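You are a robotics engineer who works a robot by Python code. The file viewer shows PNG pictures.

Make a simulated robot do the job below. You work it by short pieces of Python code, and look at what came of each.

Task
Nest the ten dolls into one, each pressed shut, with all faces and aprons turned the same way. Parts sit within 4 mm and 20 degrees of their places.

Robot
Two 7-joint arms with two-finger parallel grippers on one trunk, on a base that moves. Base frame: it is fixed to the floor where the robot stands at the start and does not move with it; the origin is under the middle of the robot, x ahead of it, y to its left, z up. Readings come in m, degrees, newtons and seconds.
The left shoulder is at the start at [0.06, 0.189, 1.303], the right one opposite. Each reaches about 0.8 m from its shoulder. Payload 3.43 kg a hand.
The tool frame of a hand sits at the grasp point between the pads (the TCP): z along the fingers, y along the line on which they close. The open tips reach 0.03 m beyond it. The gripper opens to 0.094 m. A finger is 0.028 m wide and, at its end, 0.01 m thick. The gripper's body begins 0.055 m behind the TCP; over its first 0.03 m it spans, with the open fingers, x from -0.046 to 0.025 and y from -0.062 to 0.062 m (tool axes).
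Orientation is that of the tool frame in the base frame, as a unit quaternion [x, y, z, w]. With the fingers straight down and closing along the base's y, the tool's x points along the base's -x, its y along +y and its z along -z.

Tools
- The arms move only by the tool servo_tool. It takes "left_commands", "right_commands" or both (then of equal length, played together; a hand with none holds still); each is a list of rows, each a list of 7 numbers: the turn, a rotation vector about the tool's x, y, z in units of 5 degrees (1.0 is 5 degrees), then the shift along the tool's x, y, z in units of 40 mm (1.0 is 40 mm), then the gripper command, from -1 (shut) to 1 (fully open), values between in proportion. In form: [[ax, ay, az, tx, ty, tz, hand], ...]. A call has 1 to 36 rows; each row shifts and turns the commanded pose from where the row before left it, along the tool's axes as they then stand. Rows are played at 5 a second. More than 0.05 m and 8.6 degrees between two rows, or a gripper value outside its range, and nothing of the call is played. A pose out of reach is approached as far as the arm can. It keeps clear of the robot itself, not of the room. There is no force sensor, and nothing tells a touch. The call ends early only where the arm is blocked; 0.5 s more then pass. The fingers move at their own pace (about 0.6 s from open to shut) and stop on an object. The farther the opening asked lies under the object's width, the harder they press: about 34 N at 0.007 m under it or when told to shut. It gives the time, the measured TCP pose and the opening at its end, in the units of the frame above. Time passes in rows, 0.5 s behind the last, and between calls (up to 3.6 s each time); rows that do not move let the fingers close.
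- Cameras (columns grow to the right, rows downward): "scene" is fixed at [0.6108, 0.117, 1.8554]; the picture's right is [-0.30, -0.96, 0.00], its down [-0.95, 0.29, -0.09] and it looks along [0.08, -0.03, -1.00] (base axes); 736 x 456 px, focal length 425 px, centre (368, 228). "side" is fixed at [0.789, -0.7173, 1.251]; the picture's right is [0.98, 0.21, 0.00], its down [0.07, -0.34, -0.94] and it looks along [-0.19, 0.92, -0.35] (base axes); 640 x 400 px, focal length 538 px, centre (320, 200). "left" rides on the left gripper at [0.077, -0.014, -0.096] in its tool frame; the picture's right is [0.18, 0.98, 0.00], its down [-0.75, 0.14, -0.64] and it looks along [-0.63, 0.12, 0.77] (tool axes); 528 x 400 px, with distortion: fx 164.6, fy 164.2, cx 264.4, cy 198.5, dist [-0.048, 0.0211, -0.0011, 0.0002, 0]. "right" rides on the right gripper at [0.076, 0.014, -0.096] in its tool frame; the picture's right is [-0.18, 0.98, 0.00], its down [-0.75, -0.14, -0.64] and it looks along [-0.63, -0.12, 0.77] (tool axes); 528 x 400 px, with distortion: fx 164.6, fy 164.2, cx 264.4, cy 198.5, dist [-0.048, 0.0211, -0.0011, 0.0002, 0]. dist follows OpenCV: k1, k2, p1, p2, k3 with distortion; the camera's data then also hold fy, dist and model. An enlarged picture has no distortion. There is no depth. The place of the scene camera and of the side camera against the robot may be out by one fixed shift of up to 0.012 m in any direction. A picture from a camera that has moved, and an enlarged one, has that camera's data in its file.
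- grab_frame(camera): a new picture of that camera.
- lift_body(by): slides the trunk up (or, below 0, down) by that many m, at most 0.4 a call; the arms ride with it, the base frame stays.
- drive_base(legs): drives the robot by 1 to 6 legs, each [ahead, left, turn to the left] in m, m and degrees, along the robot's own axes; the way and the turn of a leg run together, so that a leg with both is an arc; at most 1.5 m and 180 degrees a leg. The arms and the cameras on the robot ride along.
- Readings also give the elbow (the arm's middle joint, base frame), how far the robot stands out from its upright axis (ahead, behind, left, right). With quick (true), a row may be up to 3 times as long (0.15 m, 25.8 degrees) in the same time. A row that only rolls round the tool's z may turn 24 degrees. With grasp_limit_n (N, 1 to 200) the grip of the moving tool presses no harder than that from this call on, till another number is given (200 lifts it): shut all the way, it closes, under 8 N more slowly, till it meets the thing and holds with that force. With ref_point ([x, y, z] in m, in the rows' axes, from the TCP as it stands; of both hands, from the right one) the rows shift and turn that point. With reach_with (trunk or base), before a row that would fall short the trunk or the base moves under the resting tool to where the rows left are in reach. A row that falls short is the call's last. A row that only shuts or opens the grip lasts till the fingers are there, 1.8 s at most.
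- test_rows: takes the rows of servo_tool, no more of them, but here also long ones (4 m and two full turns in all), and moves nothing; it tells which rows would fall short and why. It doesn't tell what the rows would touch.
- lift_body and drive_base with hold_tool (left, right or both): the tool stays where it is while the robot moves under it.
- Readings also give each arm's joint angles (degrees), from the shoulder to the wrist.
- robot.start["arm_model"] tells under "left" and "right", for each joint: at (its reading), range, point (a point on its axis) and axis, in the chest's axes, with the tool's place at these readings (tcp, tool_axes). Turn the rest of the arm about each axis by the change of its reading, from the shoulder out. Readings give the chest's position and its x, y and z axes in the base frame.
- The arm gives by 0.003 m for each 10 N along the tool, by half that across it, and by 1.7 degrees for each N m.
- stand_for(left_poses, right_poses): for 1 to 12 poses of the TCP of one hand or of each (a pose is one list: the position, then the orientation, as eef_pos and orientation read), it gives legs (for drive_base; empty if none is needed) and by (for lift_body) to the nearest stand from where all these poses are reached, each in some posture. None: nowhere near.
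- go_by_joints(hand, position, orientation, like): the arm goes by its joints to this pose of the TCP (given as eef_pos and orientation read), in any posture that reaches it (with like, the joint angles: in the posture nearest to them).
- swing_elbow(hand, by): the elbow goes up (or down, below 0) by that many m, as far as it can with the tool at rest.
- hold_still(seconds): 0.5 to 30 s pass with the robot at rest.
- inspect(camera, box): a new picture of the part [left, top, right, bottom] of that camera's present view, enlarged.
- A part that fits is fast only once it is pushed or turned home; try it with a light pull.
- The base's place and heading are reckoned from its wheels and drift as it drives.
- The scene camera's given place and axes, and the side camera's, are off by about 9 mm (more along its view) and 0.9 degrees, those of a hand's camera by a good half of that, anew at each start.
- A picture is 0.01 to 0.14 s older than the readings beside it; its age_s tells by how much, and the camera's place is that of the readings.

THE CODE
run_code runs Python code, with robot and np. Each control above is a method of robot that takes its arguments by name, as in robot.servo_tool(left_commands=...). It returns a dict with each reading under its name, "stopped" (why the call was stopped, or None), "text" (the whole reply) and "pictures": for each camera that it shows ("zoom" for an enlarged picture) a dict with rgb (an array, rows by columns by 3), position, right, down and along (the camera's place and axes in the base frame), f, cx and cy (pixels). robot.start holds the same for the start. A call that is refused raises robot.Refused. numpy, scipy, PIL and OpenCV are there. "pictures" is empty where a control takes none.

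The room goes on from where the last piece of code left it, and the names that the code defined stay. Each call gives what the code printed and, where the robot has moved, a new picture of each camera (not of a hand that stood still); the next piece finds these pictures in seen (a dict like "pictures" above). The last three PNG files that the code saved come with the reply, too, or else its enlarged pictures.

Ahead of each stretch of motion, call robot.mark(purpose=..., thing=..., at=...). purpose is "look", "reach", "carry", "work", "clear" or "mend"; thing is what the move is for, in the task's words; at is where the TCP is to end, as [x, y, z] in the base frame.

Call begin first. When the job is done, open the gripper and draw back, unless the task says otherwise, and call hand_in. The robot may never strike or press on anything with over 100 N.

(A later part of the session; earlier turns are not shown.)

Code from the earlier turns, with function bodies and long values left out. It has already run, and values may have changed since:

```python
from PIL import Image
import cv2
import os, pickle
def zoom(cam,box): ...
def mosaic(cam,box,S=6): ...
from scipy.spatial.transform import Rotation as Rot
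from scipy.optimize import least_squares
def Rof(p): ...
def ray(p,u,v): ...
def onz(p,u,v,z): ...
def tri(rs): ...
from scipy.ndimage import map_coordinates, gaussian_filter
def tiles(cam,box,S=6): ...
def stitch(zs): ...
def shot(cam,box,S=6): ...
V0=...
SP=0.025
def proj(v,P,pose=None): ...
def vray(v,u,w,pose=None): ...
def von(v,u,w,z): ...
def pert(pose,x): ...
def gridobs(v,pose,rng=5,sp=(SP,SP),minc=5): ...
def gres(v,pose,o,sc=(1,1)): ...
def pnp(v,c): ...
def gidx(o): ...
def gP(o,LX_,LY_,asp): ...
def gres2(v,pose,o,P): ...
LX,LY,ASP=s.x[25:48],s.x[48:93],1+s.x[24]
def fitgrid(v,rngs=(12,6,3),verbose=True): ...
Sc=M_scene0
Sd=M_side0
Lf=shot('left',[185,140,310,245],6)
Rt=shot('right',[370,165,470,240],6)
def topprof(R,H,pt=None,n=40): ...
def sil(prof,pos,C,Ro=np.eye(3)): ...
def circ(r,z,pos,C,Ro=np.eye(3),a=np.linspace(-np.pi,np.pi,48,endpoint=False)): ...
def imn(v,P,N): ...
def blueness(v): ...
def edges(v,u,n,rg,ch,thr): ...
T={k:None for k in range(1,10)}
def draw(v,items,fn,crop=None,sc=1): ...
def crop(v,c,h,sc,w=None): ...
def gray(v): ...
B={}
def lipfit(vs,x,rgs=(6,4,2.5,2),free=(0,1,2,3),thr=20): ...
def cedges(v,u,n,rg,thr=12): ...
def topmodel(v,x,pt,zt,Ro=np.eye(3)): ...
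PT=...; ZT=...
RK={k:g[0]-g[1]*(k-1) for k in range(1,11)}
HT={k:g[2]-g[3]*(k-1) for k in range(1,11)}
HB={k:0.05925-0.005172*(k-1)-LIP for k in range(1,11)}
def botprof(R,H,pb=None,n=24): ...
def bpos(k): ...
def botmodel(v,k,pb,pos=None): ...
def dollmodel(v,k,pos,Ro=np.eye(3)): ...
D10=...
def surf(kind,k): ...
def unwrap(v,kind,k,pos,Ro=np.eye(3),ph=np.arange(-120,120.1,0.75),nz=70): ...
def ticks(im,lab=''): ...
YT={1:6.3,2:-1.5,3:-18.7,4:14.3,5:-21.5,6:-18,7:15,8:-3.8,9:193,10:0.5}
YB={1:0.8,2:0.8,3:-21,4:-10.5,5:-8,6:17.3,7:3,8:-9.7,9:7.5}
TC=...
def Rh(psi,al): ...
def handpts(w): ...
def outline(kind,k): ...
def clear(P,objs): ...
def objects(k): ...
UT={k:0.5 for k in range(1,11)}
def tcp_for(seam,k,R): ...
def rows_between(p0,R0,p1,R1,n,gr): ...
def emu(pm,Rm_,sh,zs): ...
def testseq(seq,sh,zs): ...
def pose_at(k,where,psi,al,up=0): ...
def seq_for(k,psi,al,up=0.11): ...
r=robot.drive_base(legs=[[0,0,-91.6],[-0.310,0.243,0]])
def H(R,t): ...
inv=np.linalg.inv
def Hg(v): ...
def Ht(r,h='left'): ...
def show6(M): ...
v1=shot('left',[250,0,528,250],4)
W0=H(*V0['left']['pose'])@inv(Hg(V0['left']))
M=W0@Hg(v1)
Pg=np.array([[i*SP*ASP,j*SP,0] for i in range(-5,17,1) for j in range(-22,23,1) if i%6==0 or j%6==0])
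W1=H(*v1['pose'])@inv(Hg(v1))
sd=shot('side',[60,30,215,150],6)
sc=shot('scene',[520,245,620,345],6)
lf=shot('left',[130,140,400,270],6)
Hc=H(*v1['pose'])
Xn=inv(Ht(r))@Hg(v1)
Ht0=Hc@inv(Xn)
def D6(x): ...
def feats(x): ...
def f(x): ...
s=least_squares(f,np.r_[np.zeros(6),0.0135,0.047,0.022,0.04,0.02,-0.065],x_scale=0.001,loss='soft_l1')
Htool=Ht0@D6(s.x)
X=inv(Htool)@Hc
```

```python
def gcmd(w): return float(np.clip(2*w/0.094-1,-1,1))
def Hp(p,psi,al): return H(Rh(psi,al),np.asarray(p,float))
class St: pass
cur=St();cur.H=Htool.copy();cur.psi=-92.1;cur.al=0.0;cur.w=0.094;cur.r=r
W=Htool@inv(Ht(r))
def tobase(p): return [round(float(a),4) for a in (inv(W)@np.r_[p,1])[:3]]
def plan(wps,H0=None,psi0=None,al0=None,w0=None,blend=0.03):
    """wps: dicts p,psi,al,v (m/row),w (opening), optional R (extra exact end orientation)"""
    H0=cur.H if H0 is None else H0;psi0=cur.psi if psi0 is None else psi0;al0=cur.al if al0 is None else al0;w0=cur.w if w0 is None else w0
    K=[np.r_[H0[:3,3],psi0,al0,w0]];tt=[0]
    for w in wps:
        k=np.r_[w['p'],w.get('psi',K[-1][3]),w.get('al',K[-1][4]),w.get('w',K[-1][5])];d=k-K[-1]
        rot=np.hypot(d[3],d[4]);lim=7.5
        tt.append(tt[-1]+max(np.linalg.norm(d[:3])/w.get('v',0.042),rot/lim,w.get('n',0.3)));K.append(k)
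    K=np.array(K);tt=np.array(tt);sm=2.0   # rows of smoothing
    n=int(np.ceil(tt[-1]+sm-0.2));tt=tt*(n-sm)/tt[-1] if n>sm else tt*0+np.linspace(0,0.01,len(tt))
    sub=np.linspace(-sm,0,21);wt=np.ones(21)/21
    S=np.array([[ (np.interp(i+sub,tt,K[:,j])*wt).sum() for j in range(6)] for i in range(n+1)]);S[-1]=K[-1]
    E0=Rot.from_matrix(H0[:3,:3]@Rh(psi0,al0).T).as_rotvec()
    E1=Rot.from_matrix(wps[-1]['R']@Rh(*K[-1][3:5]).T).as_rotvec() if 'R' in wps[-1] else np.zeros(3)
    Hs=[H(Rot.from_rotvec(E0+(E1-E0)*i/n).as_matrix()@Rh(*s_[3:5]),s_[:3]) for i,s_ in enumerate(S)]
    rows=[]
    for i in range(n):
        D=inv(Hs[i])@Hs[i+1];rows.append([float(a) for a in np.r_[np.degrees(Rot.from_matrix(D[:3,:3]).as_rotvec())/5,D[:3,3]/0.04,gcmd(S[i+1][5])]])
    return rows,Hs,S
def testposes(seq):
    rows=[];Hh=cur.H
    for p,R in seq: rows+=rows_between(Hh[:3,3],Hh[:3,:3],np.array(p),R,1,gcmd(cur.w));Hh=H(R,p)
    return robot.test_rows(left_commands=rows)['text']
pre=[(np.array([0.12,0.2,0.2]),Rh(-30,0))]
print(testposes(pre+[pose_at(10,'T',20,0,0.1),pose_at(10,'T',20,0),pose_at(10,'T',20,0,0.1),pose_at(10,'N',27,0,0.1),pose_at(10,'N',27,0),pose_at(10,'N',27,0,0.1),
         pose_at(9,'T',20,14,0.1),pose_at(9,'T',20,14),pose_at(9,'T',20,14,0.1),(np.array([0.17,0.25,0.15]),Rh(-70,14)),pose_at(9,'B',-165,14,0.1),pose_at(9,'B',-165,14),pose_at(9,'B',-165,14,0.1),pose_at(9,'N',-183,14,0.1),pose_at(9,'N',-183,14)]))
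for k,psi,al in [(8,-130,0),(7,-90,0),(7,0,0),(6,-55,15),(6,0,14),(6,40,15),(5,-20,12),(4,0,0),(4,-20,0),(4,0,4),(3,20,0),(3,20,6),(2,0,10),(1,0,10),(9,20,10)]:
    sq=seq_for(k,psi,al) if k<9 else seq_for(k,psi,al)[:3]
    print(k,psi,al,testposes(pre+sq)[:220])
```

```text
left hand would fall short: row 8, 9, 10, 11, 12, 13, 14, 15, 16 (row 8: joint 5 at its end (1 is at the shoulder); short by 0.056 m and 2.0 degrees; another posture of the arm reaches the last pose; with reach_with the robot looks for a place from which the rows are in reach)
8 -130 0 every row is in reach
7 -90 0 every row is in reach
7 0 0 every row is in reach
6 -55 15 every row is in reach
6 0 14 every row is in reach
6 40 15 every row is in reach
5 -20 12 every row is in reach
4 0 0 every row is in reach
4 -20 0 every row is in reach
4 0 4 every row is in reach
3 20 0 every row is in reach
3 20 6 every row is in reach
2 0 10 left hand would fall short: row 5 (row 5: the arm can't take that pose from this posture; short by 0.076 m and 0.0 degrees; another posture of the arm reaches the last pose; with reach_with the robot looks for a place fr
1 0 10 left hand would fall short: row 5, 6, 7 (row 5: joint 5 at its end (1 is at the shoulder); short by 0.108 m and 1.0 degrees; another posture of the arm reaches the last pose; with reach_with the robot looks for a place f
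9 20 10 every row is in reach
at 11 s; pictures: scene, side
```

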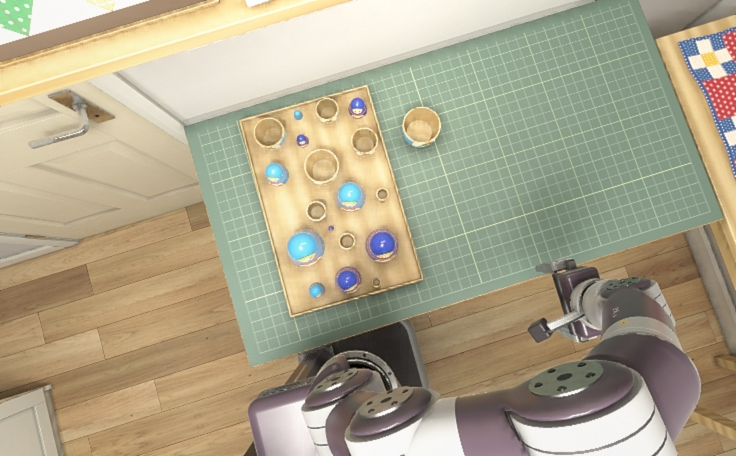

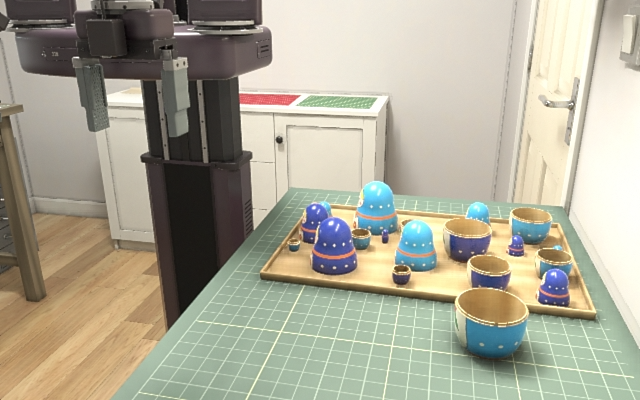

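```python
LOG=[]
def run(wps,extra=(),test=True,**kw):
    rows,Hs,S=plan(wps);rows=rows+list(extra)
    if test:
        t=robot.test_rows(left_commands=rows[:36])['text']
        if 'every row is in reach' not in t: print('NOT RUN:',t);return None
    for i in range(0,len(rows),36):
        r=robot.servo_tool(left_commands=rows[i:i+36],**kw)
        if r['stopped']: print('STOPPED',r['stopped']);break
    cur.H=Hs[-1];cur.psi,cur.al,cur.w=S[-1][3:6];cur.r=r;cur.cmd=Hs[-1]
    print(len(rows),'rows; t',r['time'],'open',r['left_opening'],'joints',r['left_joint angles'],'chest z',r['chest position'][2],'reading-cmd',((W@Ht(r))[:3,3]-cur.H[:3,3])*1000)
    return r
def locate(box=(20,0,508,235),S=3,fn=None,rngs=(10,5,2.5,2)):
    v=shot('left',box,S);M=WC@Hg(v)@DX;v['pose']=(M[:3,:3],M[:3,3]);fitgrid(v,rngs)
    A_=H(*v['pose'])@inv(X);LOG.append(dict(cam=H(*v['pose']),given=Hg(v),read=Ht(cur.r),cmd=cur.cmd.copy(),n=len(v['o']),j=cur.r['left_joint angles']))
    print('tool',A_[:3,3]*1000,'minus cmd',(A_[:3,3]-cur.cmd[:3,3])*1000,'rot',np.degrees(Rot.from_matrix(A_[:3,:3]@cur.cmd[:3,:3].T).as_rotvec()).round(2),'minus cam-pred',(v['pose'][1]-M[:3,3])*1000)
    cur.H=A_;cur.v=v
    if fn: draw(v,[(proj(v,gP(v['o'],LX,LY,ASP)),(255,0,0))],fn)
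    return v
DX=inv(Xn)@X;WC=W.copy()
cur.cmd=cur.H.copy();LOG.append(dict(cam=Hc,given=Hg(v1),read=Ht(r),cmd=cur.H.copy(),n=1680,j=r['left_joint angles']))
pg,_=pose_at(10,'T',20,0);print(pg)
robot.mark(purpose='reach',thing='smallest doll',at=tobase(pg))
r=run([dict(p=[pg[0],pg[1],0.155],psi=20,w=0.023),dict(p=[pg[0],pg[1],0.088],v=0.025)])
v=locate(fn='a.png')
```

```text
[0.1061 0.3034 0.0511]
20 rows; t 16.1 open 0.0232 joints [88.1, 31.3, 61.9, 83.4, -0.7, 3.6, 24.8] chest z 1.2945 reading-cmd [ 0.1863 -1.6106  0.1042]
left 162 med res 0.033 [0.0356 0.2564 0.187 ]
tool [103.0188 298.6087  91.8639] minus cmd [-3.0316 -4.8019  3.8639] rot [0.13 0.24 0.13] minus cam-pred [-0.7456 -3.3536  3.4588]
at 16 s; pictures: scene, left, side, a.png
```

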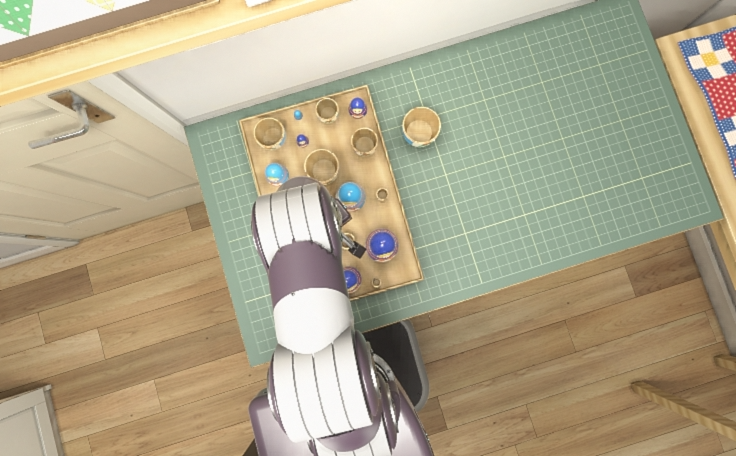

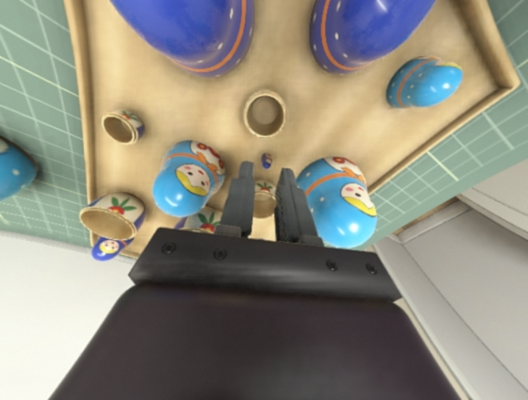

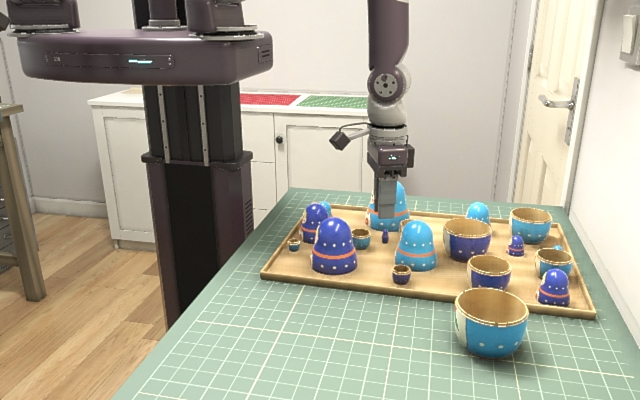

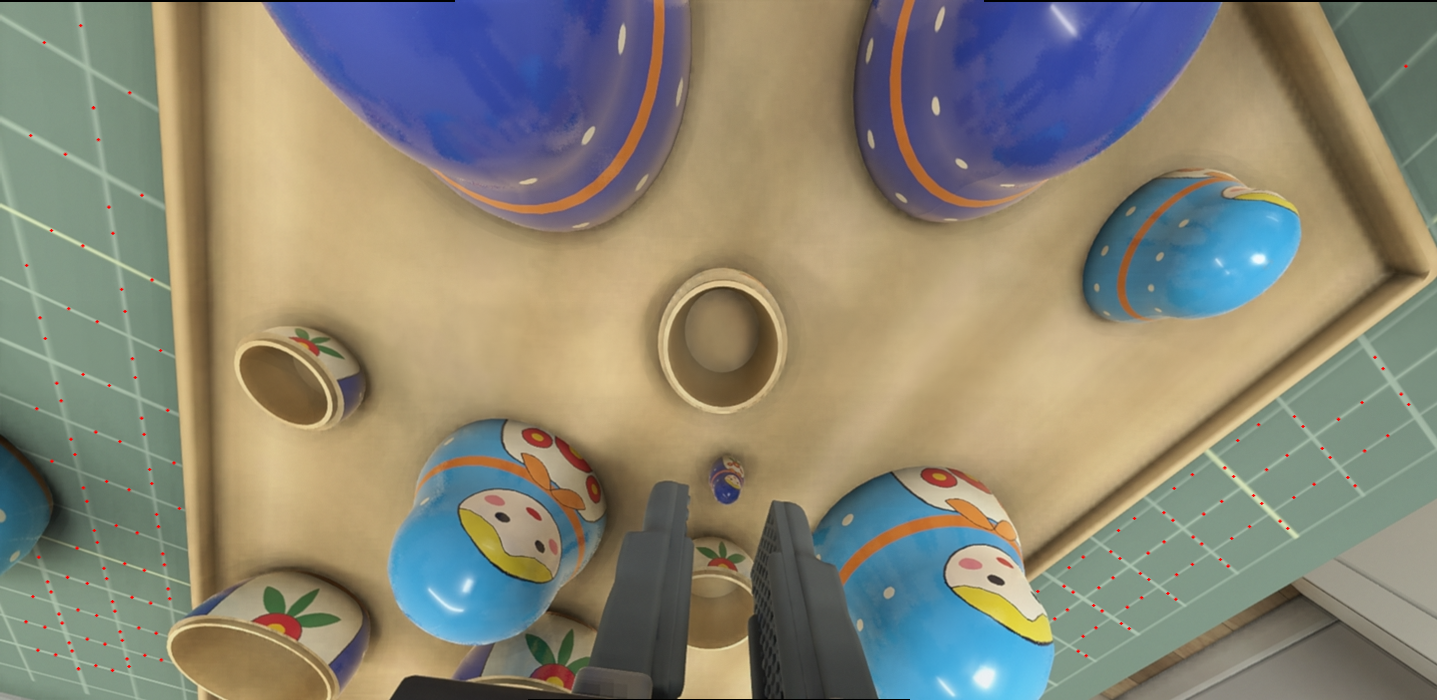

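```python
s_=1.0145
SP*=s_;LX*=s_;LY*=s_;ZT*=s_;D10=D10*s_;D10[2]=ZT;TC=[t*s_ for t in TC]
for d in (T,B,RK,HT,HB):
    for k in d: d[k]=d[k]*s_
POSE={k:(V0[k]['pose'][0],V0[k]['pose'][1]*s_) for k in V0}
for vv in [V0[k] for k in V0]+[Sc,Sd,Lf,Rt,v1,sd,sc,lf,v]: vv['pose']=(vv['pose'][0],vv['pose'][1]*s_)
X[:3,3]=(X[:3,3]-[0,0,0.03])*s_+[0,0,0.03]
for L in LOG: L['cam'][:3,3]=L['cam'][:3,3]*s_
print({k:(round(RK[k]*2000,1),round((HB[k]+HT[k])*1000,1)) for k in RK},ZT,show6(X))
def gridobs(v,pose,rng=5,sp=None,minc=5):
    from scipy.ndimage import gaussian_filter1d as gf
    if 'g' not in v:
        im=v['rgb'].astype(np.float32);v['g']=gaussian_filter(im.mean(2),1.0);b=cv2.GaussianBlur(im,(0,0),2)
        v['green']=((b[...,1]>b[...,0]+4)&(b[...,1]>b[...,2]+1)&(b[...,1]>55)).astype(np.float32)
    P=[];D=[]
    for i in range(-5,17):
        for j in range(-22,23):
            for fr in (0.25,0.5,0.75):
                if j<22: P.append([i*SP,(j+fr)*SP,0]);D.append([0,1,0])
                if i<16: P.append([(i+fr)*SP,j*SP,0]);D.append([1,0,0])
    P0=np.array(P);D=np.array(D,float);P=gP(P0,LX,LY,ASP)
    ok=((P-pose[1])@pose[0])[:,2]>0.03;P=P[ok];D=D[ok];P0=P0[ok]
    u=proj(v,P,pose);t=proj(v,P+D*0.001,pose)-u;t/=np.linalg.norm(t,axis=1)[:,None];n=np.stack([-t[:,1],t[:,0]],1)
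    side=np.abs(((proj(v,P+D[:,[1,0,2]]*0.001,pose)-u)*n).sum(1))*25
    Hh,Ww=v['g'].shape
    ok=(u[:,0]>20)&(u[:,0]<Ww-20)&(u[:,1]>20)&(u[:,1]<Hh-20)&(side>13);out=[]
    for k in np.where(ok)[0]:
        w=max(2.5,side[k]*0.07);R_=min(max(rng,w),side[k]*0.4);s=np.arange(-R_-2*w,R_+2*w+0.01,0.5)
        pts=u[k]+s[:,None,None]*n[k]+np.array([-2,0,2])[None,:,None]*t[k]
        if map_coordinates(v['green'],[pts[...,1],pts[...,0]],order=0).mean()<0.97: continue
        pr=map_coordinates(v['g'],[pts[...,1],pts[...,0]],order=1).mean(1)
        rsp=-gf(pr,w*2*0.6,order=2,mode='nearest');m=np.abs(s)<=R_;a=np.argmax(np.where(m,rsp,-1e9))
        if a<1 or a>len(s)-2 or rsp[a]<=rsp[a-1] or rsp[a]<=rsp[a+1]: continue
        if pr[a]-max(np.interp(s[a]-2*w,s,pr),np.interp(s[a]+2*w,s,pr))<minc: continue
        off=s[a]+0.25*(rsp[a-1]-rsp[a+1])/(rsp[a-1]-2*rsp[a]+rsp[a+1]);out.append(np.r_[P0[k],n[k],u[k]+off*n[k]])
    return np.array(out)
fitgrid(v,(3,2));cur.H=H(*v['pose'])@inv(X);LOG[-1]['cam']=H(*v['pose']);cur.cmd=cur.H.copy()
LOG[0]['cmd'][:3,3]+=0
for L in LOG:
    A_=L['cam']@inv(X);print('A',show6(A_),'W read',show6(A_@inv(L['read'])),'W cam',show6(L['cam']@inv(L['given']@inv(Xn)@X)),'Xn',show6(inv(L['read'])@L['given']))
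print('moved',(LOG[1]['cam']@inv(X)-LOG[0]['cam']@inv(X))[:3,3]*1000,'cmd',(LOG[1]['cmd']-LOG[0]['cmd'])[:3,3]*1000)
W=cur.H@inv(Ht(cur.r));DX=inv(Xn)@X;WC=H(*v['pose'])@inv(Hg(v)@DX)
def fingerpts(w,Hh=None):
    Hh=cur.H if Hh is None else Hh;P=[]
    for sg in (-1,1):
        y=sg*(w/2+0.001)
        P+=[[x,y,0.03] for x in np.linspace(-0.0137,0.0137,9)]+[[sx*0.0137,y,z] for sx in (-1,1) for z in np.linspace(0.03,0.005,7)]
    return np.array(P)@Hh[:3,:3].T+Hh[:3,3]
def pixof(cam,P):
    if cam in('scene','side'):
        b=dict(robot.start['pictures'][cam]);b['pose']=POSE[cam];return proj(b,P)
    Q=(np.asarray(P)-(cur.H@X)[:3,3])@(cur.H@X)[:3,:3];x,y=Q[0]/Q[2],Q[1]/Q[2];r2=x*x+y*y;d=1-0.048*r2+0.0211*r2*r2
    return np.array([164.6*x*d+264.4,164.2*y*d+198.5])
def look(cam,P,hw=None,hh=None,S=6):
    u=pixof(cam,P);hw=hw or 40;hh=hh or 28
    v=shot(cam,[u[0]-hw,u[1]-hh,u[0]+hw,u[1]+hh],S)
    M=cur.H@X;v['pose']=POSE[cam] if cam!='left' else (M[:3,:3],M[:3,3]);return v
def ov(v,items,sc=1):
    draw(v,[(proj(v,P),c) for P,c in items],'_t.png',sc=sc);im=np.array(Image.open('_t.png'));os.remove('_t.png');return im
def sheet(ims,fn='a.png'):
    h=max(i.shape[0] for i in ims);Image.fromarray(np.hstack([np.pad(i,((0,h-i.shape[0]),(0,0),(0,0))) for i in ims])).save(fn)
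RED,GRN,YEL=(255,0,0),(0,255,0),(255,255,0)
def okp(m): return m[0][m[2]]
a=look('left',D10+[0,0,0.025]);b=look('side',D10+[0,0,0.04])
sheet([ov(w_,[(okp(dollmodel(w_,10,D10))[::3],RED),(fingerpts(0.0232),GRN)],1.4) for w_ in (a,b)])
```

```text
{1: (np.float64(89.6), np.float64(149.6)), 2: (np.float64(81.2), np.float64(135.9)), 3: (np.float64(72.7), np.float64(122.1)), 4: (np.float64(64.3), np.float64(108.4)), 5: (np.float64(55.9), np.float64(94.7)), 6: (np.float64(47.4), np.float64(80.9)), 7: (np.float64(39.0), np.float64(67.2)), 8: (np.float64(30.6), np.float64(53.4)), 9: (np.float64(22.2), np.float64(39.7)), 10: (np.float64(13.7), np.float64(25.9))} 0.005083839364254016 [ 79.26 -16.34 -96.78 -33.01 -27.05  75.52]
left 264 med res 0.044 [0.0361 0.26   0.1897]
A [-151.55  -44.4   311.91 -129.55 -124.9    -0.08] W read [-612.33  101.37 -819.49   -0.09    0.     -0.88] W cam [-612.33  101.37 -819.49   -0.09    0.     -0.88] Xn [ 76.18 -14.72 -97.18 -33.24 -27.7   75.99]
A [ 104.52  302.89   92.77   31.43 -177.02   -0.29] W read [-611.18  103.83 -819.56    0.07   -0.01   -0.73] W cam [-608.6   104.87 -820.      0.01   -0.04   -0.89] Xn [ 78.51 -14.14 -97.36 -33.31 -27.59  75.87]
moved [ 256.0666  347.2891 -219.1366] cmd [ 255.4305  347.1804 -219.8774]
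at 16 s; pictures: a.png
```

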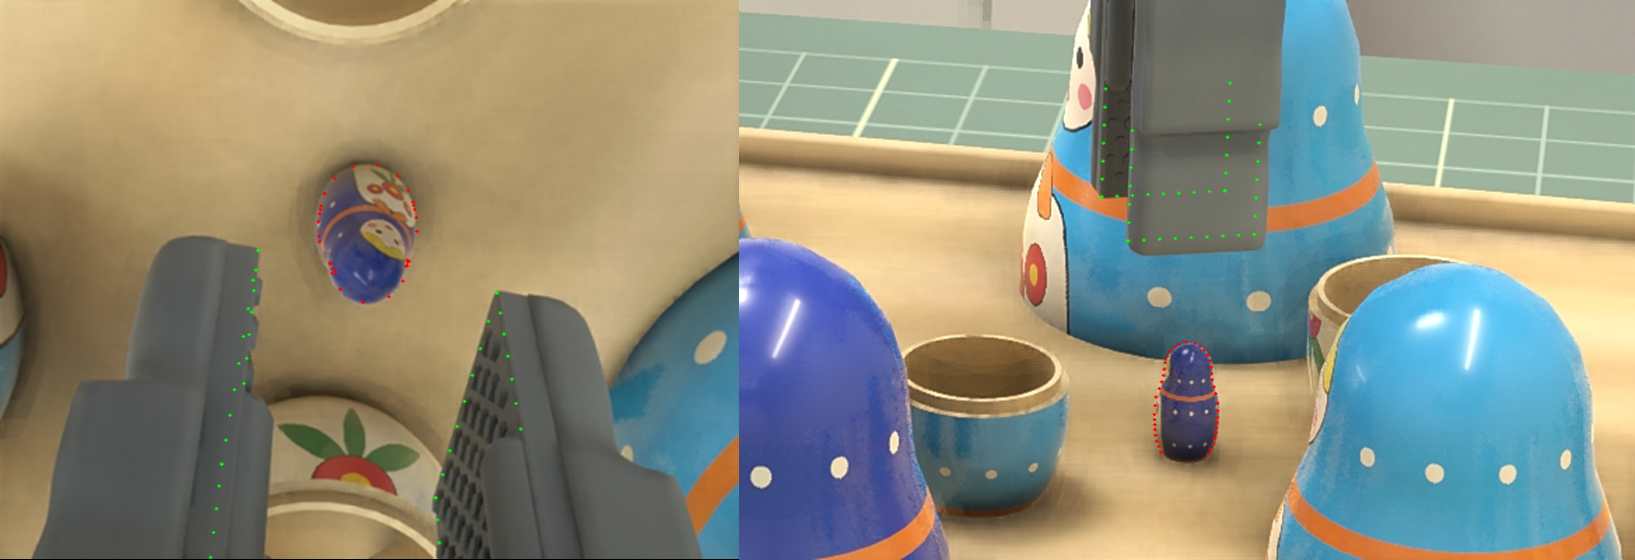

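```python
def floorfit(vs,k):
    x=np.array([ZT+0.003,RK[k]*0.74-0.0025])
    for rg in (8,4,2):
        ob=[]
        for w_ in vs:
            P,N,ok=circ(x[1],0,np.r_[B[k][:2],x[0]],w_['pose'][1]);u,n=imn(w_,P,N);e,ok=edges(w_,u,n,rg,gray(w_),4);ob.append((w_,e,n,ok))
        s=least_squares(lambda y:np.concatenate([((proj(w_,circ(y[1],0,np.r_[B[k][:2],y[0]],w_['pose'][1])[0])-e)*n).sum(1)[ok] for w_,e,n,ok in ob]),x,loss='cauchy',f_scale=rg/5,x_scale=0.001);x=s.x
    return (x[0]-ZT)*1000,x[1]*1000
print('floor',[floorfit([Sc,v],7),floorfit([Sc],2),floorfit([Sc],3),floorfit([Sc],4),floorfit([Sc],5),floorfit([Sc],8)])
UT[10]=0.47
pg,_=pose_at(10,'T',20,0)
r=run([dict(p=pg+[0,0,0.02],v=0.02),dict(p=pg,v=0.012)])
v=locate()
a=look('left',D10+[0,0,0.02]);b=look('side',D10+[0,0,0.02])
sheet([ov(w_,[(okp(dollmodel(w_,10,D10))[::3],RED),(fingerpts(0.0232),GRN)],1.4) for w_ in (a,b)])
```

```text
floor [(np.float64(3.4588335306254763), np.float64(12.608275258306334)), (np.float64(3.54695096221568), np.float64(28.136267830732773)), (np.float64(2.0014381389302347), np.float64(25.3769630427495)), (np.float64(2.8465744847387096), np.float64(22.056870064159412)), (np.float64(5.908770212317566), np.float64(18.000341396405524)), (np.float64(0.5798040461569496), np.float64(9.908990116741029))]
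5 rows; t 17.6 open 0.0232 joints [89.5, 36.7, 67.8, 72.0, 0.5, 3.3, 21.7] chest z 1.292 reading-cmd [-0.9729  2.1982  0.9831]
left 95 med res 0.035 [0.0378 0.2674 0.1498]
tool [107.0857 309.5166  53.1912] minus cmd [-0.5025  1.7065  0.6952] rot [ 0.06 -0.1  -0.36] minus cam-pred [-0.5118 -0.8126  0.3778]
at 18 s; pictures: scene, left, side, a.png
```

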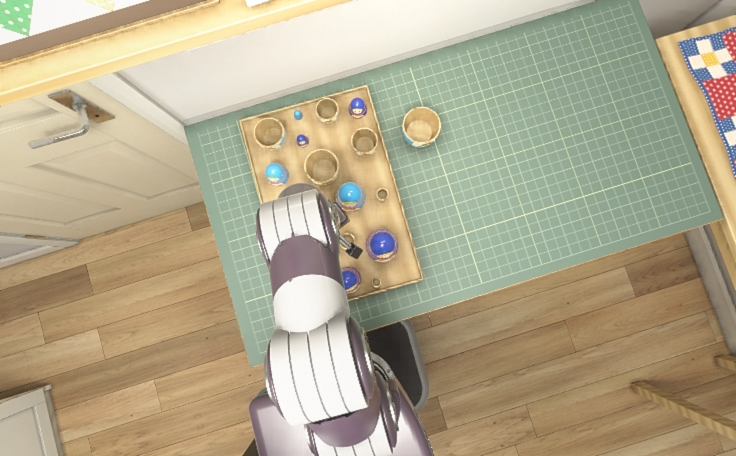

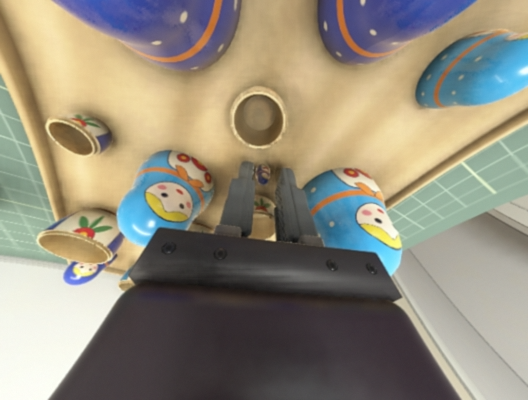

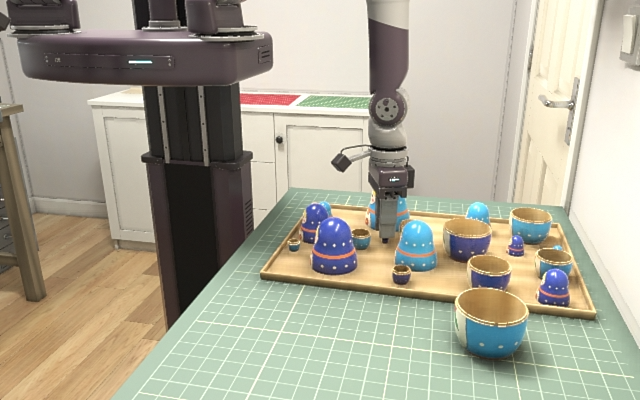

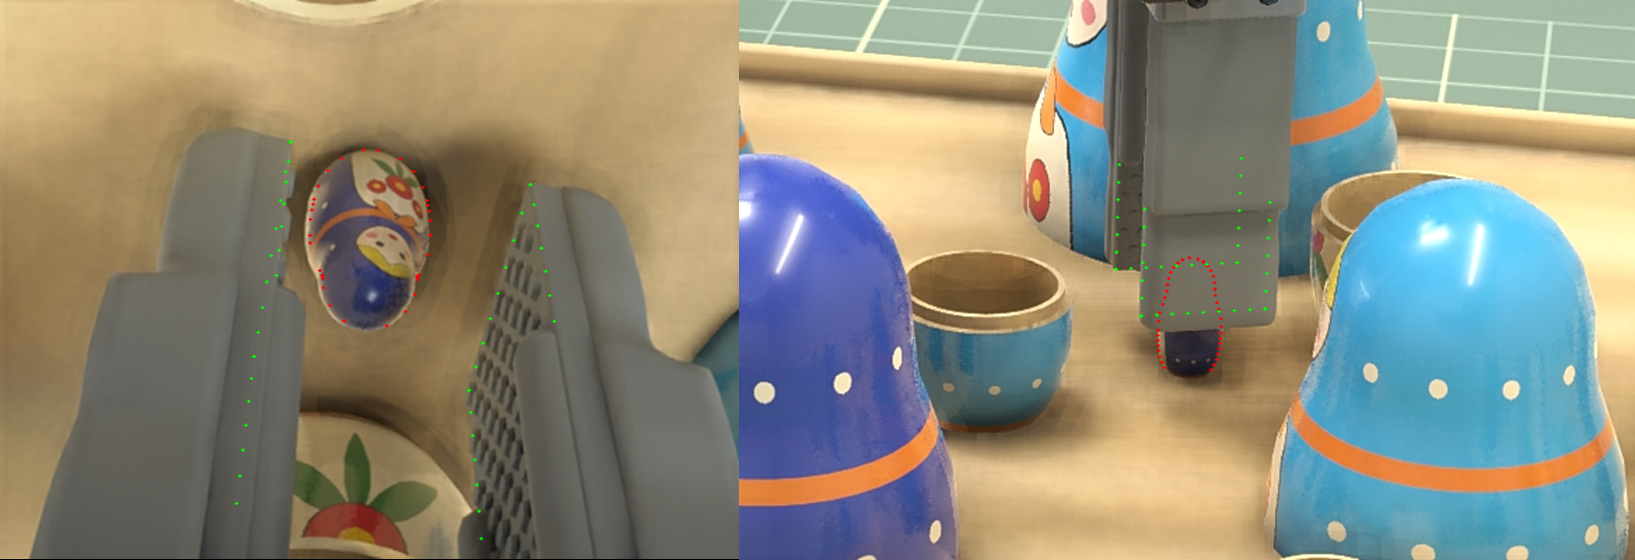

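```python
def nudge(Ht_,n=1,w=None,extra=(),**kw):
    w=cur.w if w is None else w
    rows=[[float(a) for a in r_] for r_ in rows_between(cur.H[:3,3],cur.H[:3,:3],Ht_[:3,3],Ht_[:3,:3],n,gcmd(w))]+list(extra)
    r=robot.servo_tool(left_commands=rows,**kw)
    if r['stopped']: print('STOPPED',r['stopped'])
    cur.H=Ht_.copy();cur.cmd=Ht_.copy();cur.r=r;cur.w=w
    print(len(rows),'rows; t',r['time'],'open',r['left_opening'],'joints',r['left_joint angles'],'chest z',r['chest position'][2]);return r
r=nudge(H(cur.H[:3,:3],pg))
v=locate()
```

```text
1 rows; t 18.2 open 0.0232 joints [89.1, 37.2, 67.7, 71.7, 0.6, 3.3, 22.0] chest z 1.292
left 92 med res 0.035 [0.0385 0.2653 0.1483]
tool [107.8399 307.4676  51.6518] minus cmd [ 0.2517 -0.3424 -0.8442] rot [-0.01 -0.02  0.03] minus cam-pred [-1.2258 -0.1706 -0.074 ]
at 18 s; pictures: scene, side, 245_zoom.png, 246_zoom.png, 247_zoom.png
```

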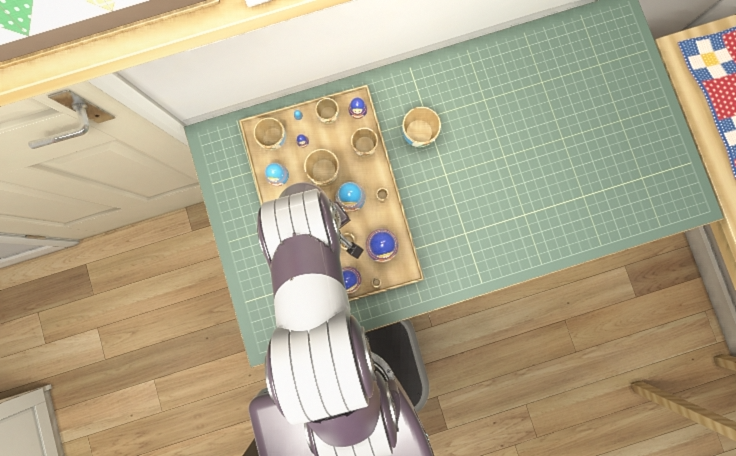

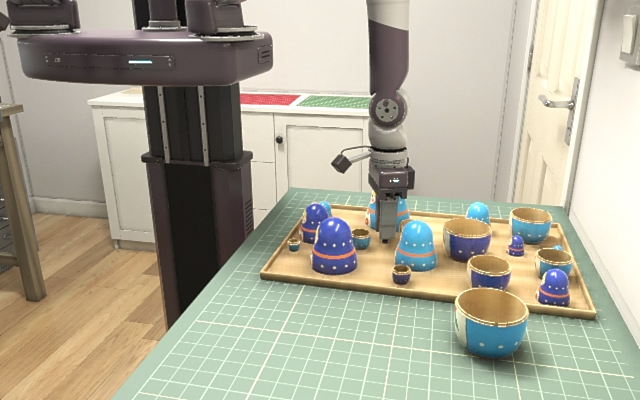

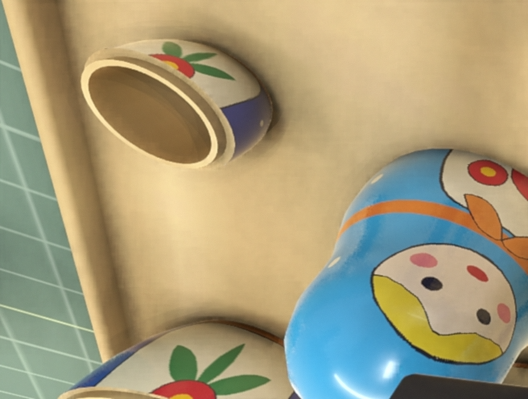

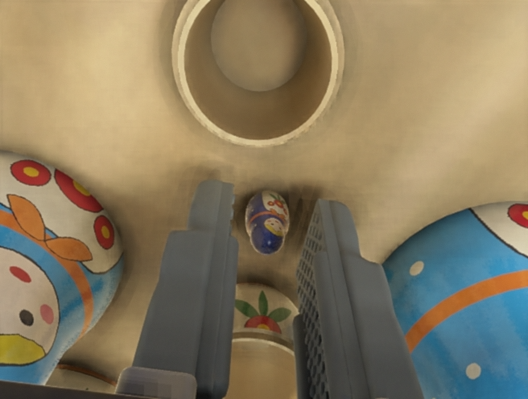

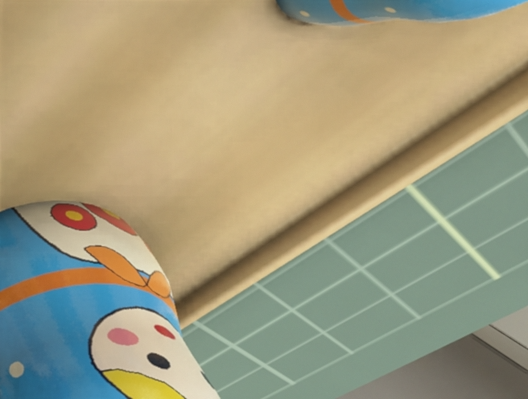

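```python
FL=0.0031
def shut(lim):
    r=robot.servo_tool(left_commands=[[0,0,0,0,0,0,-1.0]],grasp_limit_n=lim);cur.r=r;cur.w=0.0
    print('t',r['time'],'opening',r['left_opening'],r['stopped']);return r['left_opening']
def Z(n=1,w=None): return [[0,0,0,0,0,0,gcmd(cur.w if w is None else w)] for _ in range(n)]
def Hobj(p,yaw): return H(Rot.from_euler('z',yaw,degrees=True).as_matrix(),np.asarray(p,float))
o=shut(15)
assert 0.007<o<0.013
G=inv(cur.H)@Hobj(D10,YT[10]);G[1,3]=0;print(show6(G))
tgt=Hobj(bpos(9)+[0,0,FL],YB[9])@inv(G);pt=tgt[:3,3]
robot.mark(purpose='carry',thing='smallest doll',at=tobase(pt))
p0=cur.H[:3,3]
r=run([dict(p=[p0[0],p0[1],0.14],v=0.03),dict(p=[pt[0],pt[1],0.14],psi=27),dict(p=pt+[0,0,0.035],v=0.028),dict(p=pt+[0,0,0.023],v=0.01)],extra=Z(1))
v=locate()
Hd=cur.H@G
a=look('left',Hd[:3,3]);b=look('side',Hd[:3,3])
def lippts(w_,k): return circ(B[k][3],0,B[k][:3],w_['pose'][1])[0]
sheet([ov(w_,[(okp(dollmodel(w_,10,Hd[:3,3],Hd[:3,:3]))[::3],RED),(fingerpts(o),GRN),(lippts(w_,9)[::2],RED)],1.4) for w_ in (a,b)])
```

```text
t 19.7 opening 0.0099 None
[   0.23    0.     46.57   29.96 -177.36   -0.05]
13 rows; t 22.4 open 0.0094 joints [61.4, 22.3, 83.3, 91.9, 0.3, -17.8, 57.6] chest z 1.3001 reading-cmd [-2.8378 -0.1308  1.4241]
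left 442 med res 0.043 [-0.1134  0.1922  0.1744]
tool [-49.8947 242.8609  77.8879] minus cmd [-1.9656  0.7544  0.1361] rot [ 0.02 -0.25  0.08] minus cam-pred [-0.7679 -0.3548  0.9828]
at 22 s; pictures: scene, left, side, a.png
```

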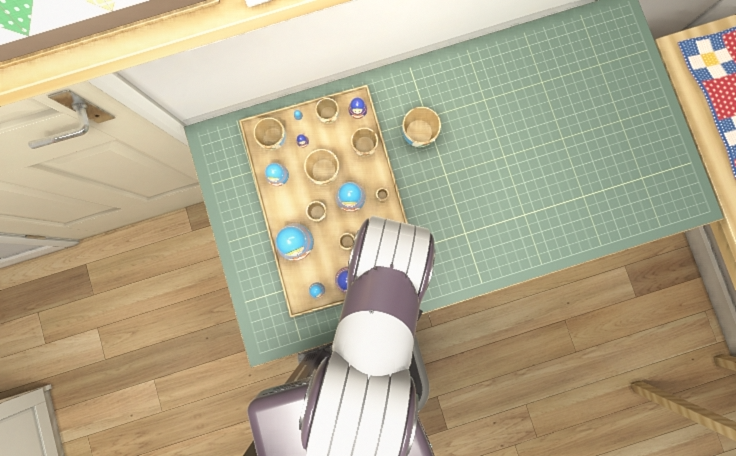

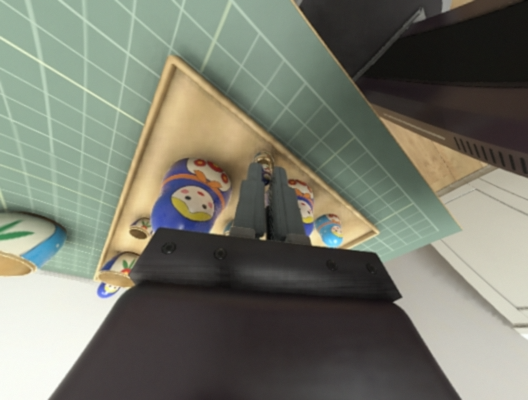

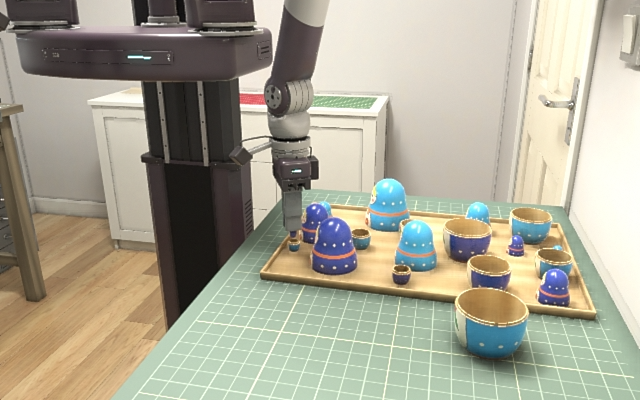

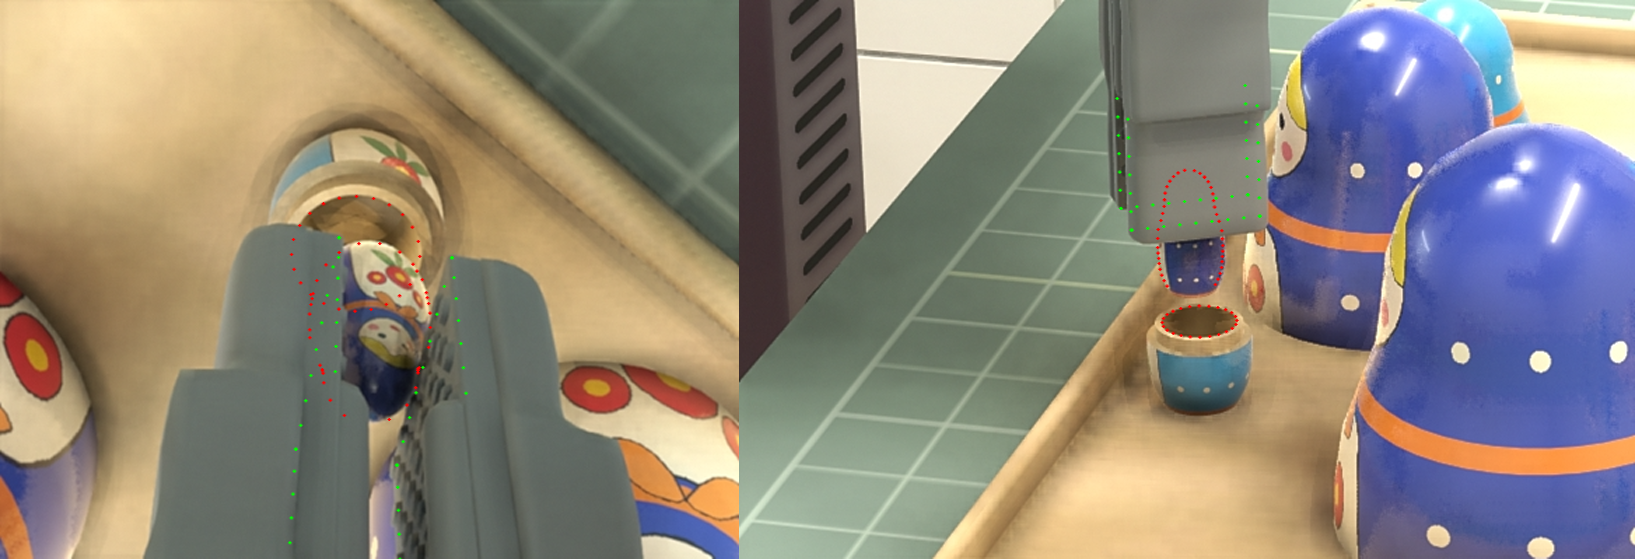

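```python
def fixedviews():
    a=shot('scene',[230,80,450,322],6);a['pose']=POSE['scene'];b=shot('side',[255,168,605,365],6);b['pose']=POSE['side'];return a,b
def topfit(vs,k,xy,rgs=(10,6,3,2)):
    x=np.array(xy,float)
    for rg in rgs:
        ob=[]
        for w_ in vs:
            P,N,ok=topmodel(w_,[x[0],x[1],RK[k],HT[k]],PT,ZT);u,n=imn(w_,P,N);e,ok2=(cedges(w_,u,n,rg) if rg<4 else edges(w_,u,n,rg,blueness(w_),25));ob.append((w_,e,n,ok&ok2))
        if sum(o[3].sum() for o in ob)<6: return x,9,[0]
        s=least_squares(lambda y:np.concatenate([((proj(w_,topmodel(w_,[y[0],y[1],RK[k],HT[k]],PT,ZT)[0])-e)*n).sum(1)[ok] for w_,e,n,ok in ob]),x,loss='cauchy',f_scale=rg/5,x_scale=0.001);x=s.x
    return x,round(float(np.median(np.abs(s.fun))),2),[int(o[3].sum()) for o in ob]
Sc2,Sd2=fixedviews()
b0=dict(robot.start['pictures']['scene']);b0['pose']=POSE['scene']
x,m,c=topfit([Sc2,Sd2],1,von(b0,294,243,0.02)[:2],rgs=(20,14,8,5,3,2));print('T1',x*1000,'was',T[1][:2]*1000,m,c);T[1][:2]=x
for k in range(2,10):
    x,m,c=topfit([Sc2,Sd2],k,T[k][:2],rgs=(5,3,2));print('T',k,(x-T[k][:2])*1000,m,c)
for k in range(1,10):
    x,m,c=lipfit([Sc2,Sd2],B[k],free=(0,1));print('B',k,(x-B[k])[:2]*1000,round(m,2),c)
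im=ov(Sc2,[(okp(topmodel(Sc2,T[k],PT,ZT)),RED) for k in T]+[(lippts(Sc2,k),RED) for k in B])
Image.fromarray(im).save('a.png')
Image.fromarray(np.hstack([ticks(unwrap(w_,'T',1,np.r_[T[1][:2],ZT])) for w_ in (Sc2,Sd2)])).resize((1284,140)).save('b.png')
```

```text
T1 [102.4426 401.3619] was [ 81.3353 379.9683] 0.4 [33, 78]
T 2 [-0.171  -0.1598] 0.35 [3, 80]
T 3 [-0.0268 -0.3642] 0.46 [38, 79]
T 4 [-0.2275 -0.0646] 0.4 [23, 48]
T 5 [-0.0512 -0.2472] 0.4 [44, 63]
T 6 [-0.0416 -0.2129] 0.46 [54, 81]
T 7 [-0.0728 -0.153 ] 0.45 [43, 46]
T 8 [-0.019  -0.2028] 0.41 [58, 88]
T 9 [-0.0381 -0.2012] 0.36 [64, 33]
B 1 [-0.0443 -0.1965] 0.09 [90, 90]
B 2 [-0.0404 -0.2075] 0.12 [90, 90]
B 3 [-0.0343 -0.2083] 0.09 [90, 90]
B 4 [-0.0454 -0.2008] 0.08 [90, 90]
B 5 [-0.0368 -0.2032] 0.08 [90, 90]
B 6 [-0.0357 -0.2256] 0.1 [90, 40]
B 7 [-0.0467 -0.1933] 0.1 [88, 83]
B 8 [-0.0447 -0.1962] 0.08 [90, 90]
B 9 [-0.0519 -0.2292] 0.07 [0, 90]
at 22 s; pictures: a.png, b.png
```

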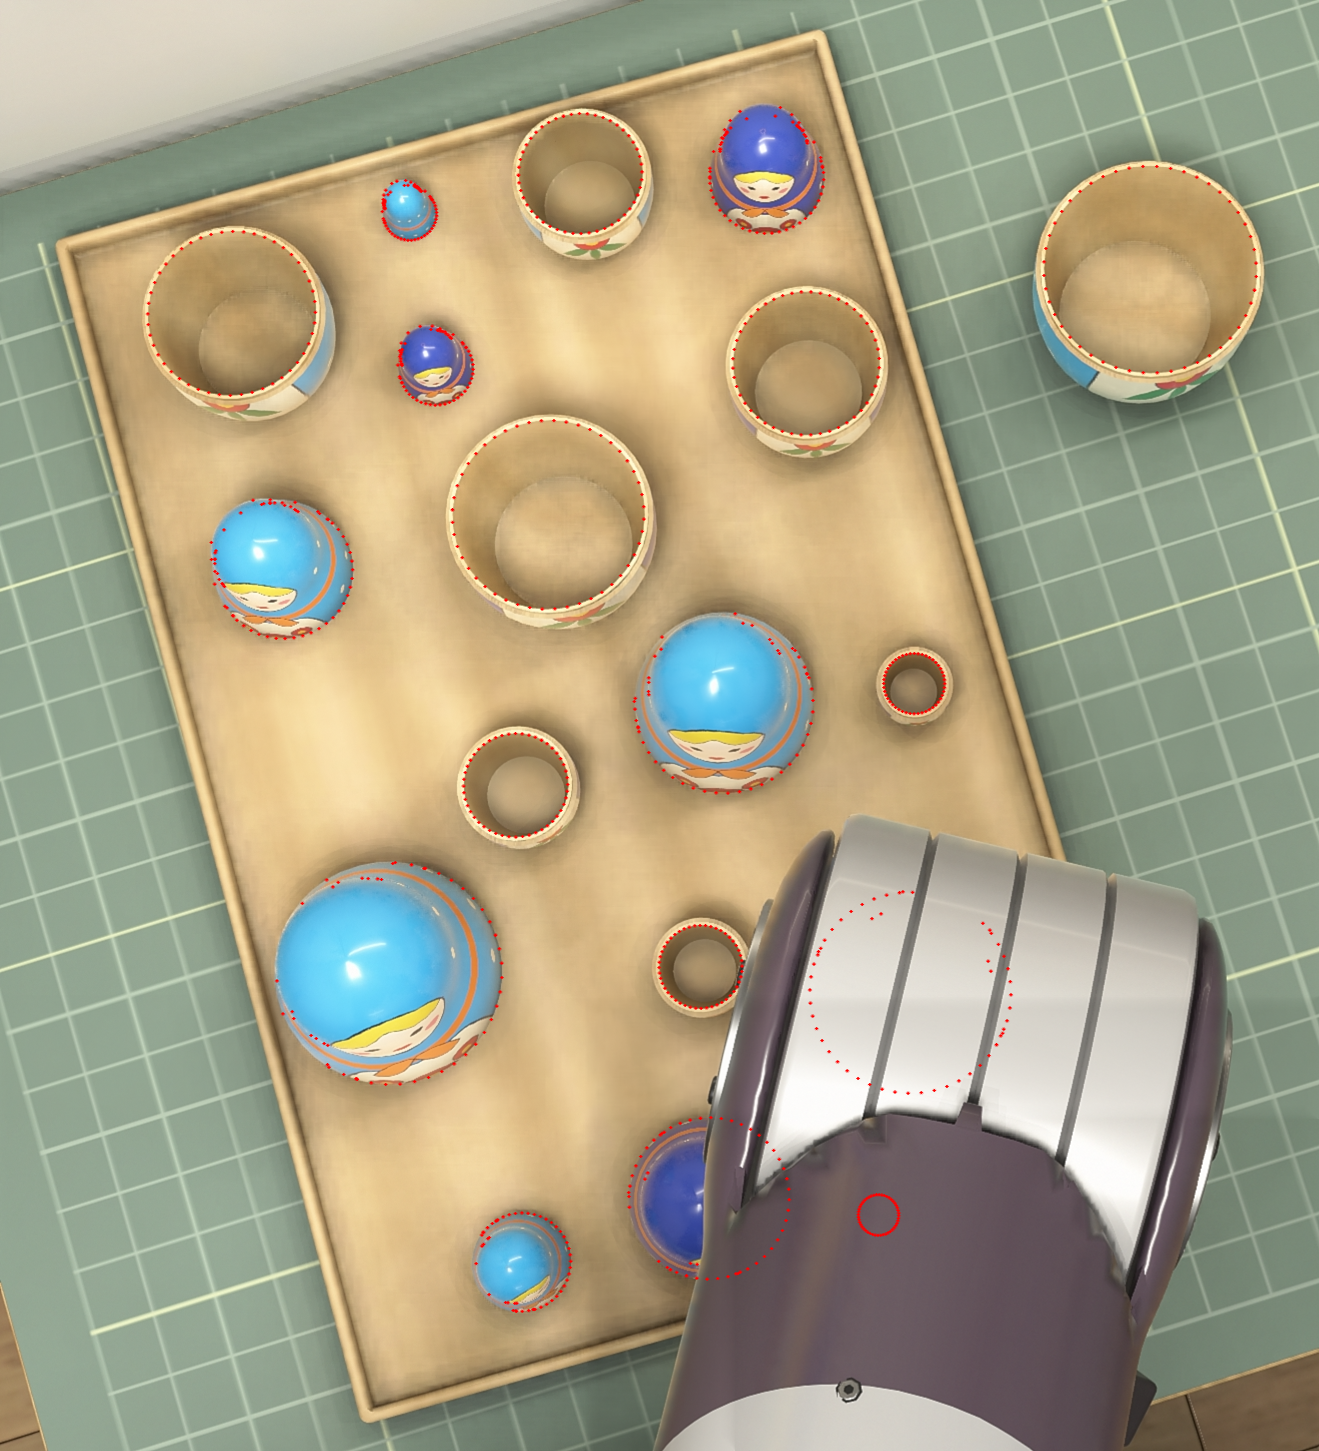

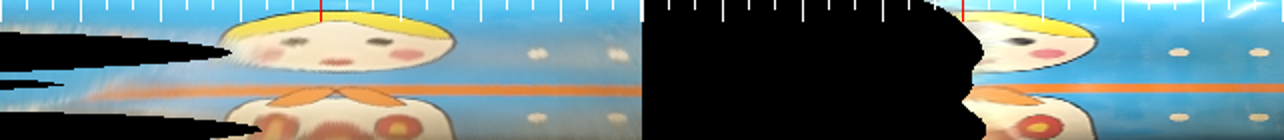

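```python
for k in range(2,10): T[k][:2]+=[-0.00004,-0.0002]
for k in B: B[k][:2]+=[-0.00004,-0.0002]
tgt=Hobj(bpos(9)+[0,0,FL+0.0005],YB[9])@inv(G);pt=tgt[:3,3]
r=run([dict(p=pt+[0,0,0.019],n=1),dict(p=pt,v=0.007)],extra=Z(1))
v=locate()
Hd=cur.H@G;print('doll-bottom',(Hd[:3,3]-bpos(9))*1000)
a=look('left',Hd[:3,3]);b=look('side',Hd[:3,3]+[0,0,0.01])
sheet([ov(w_,[(okp(dollmodel(w_,10,Hd[:3,3],Hd[:3,:3]))[::3],RED),(fingerpts(o),GRN),(lippts(w_,9)[::2],RED)],1.4) for w_ in (a,b)])
```

```text
7 rows; t 23.9 open 0.0094 joints [61.8, 28.3, 83.4, 85.9, -0.2, -17.3, 57.6] chest z 1.3002 reading-cmd [ 1.2021 -0.1522  0.3242]
left 349 med res 0.048 [-0.1091  0.1906  0.1528]
tool [-46.5826 241.6464  55.7861] minus cmd [ 1.3865 -0.2602  0.5342] rot [0.21 0.34 0.11] minus cam-pred [-0.5363 -0.6596 -0.1518]
doll-bottom [ 1.0237 -0.1469  4.1365]
at 24 s; pictures: scene, left, side, a.png
```

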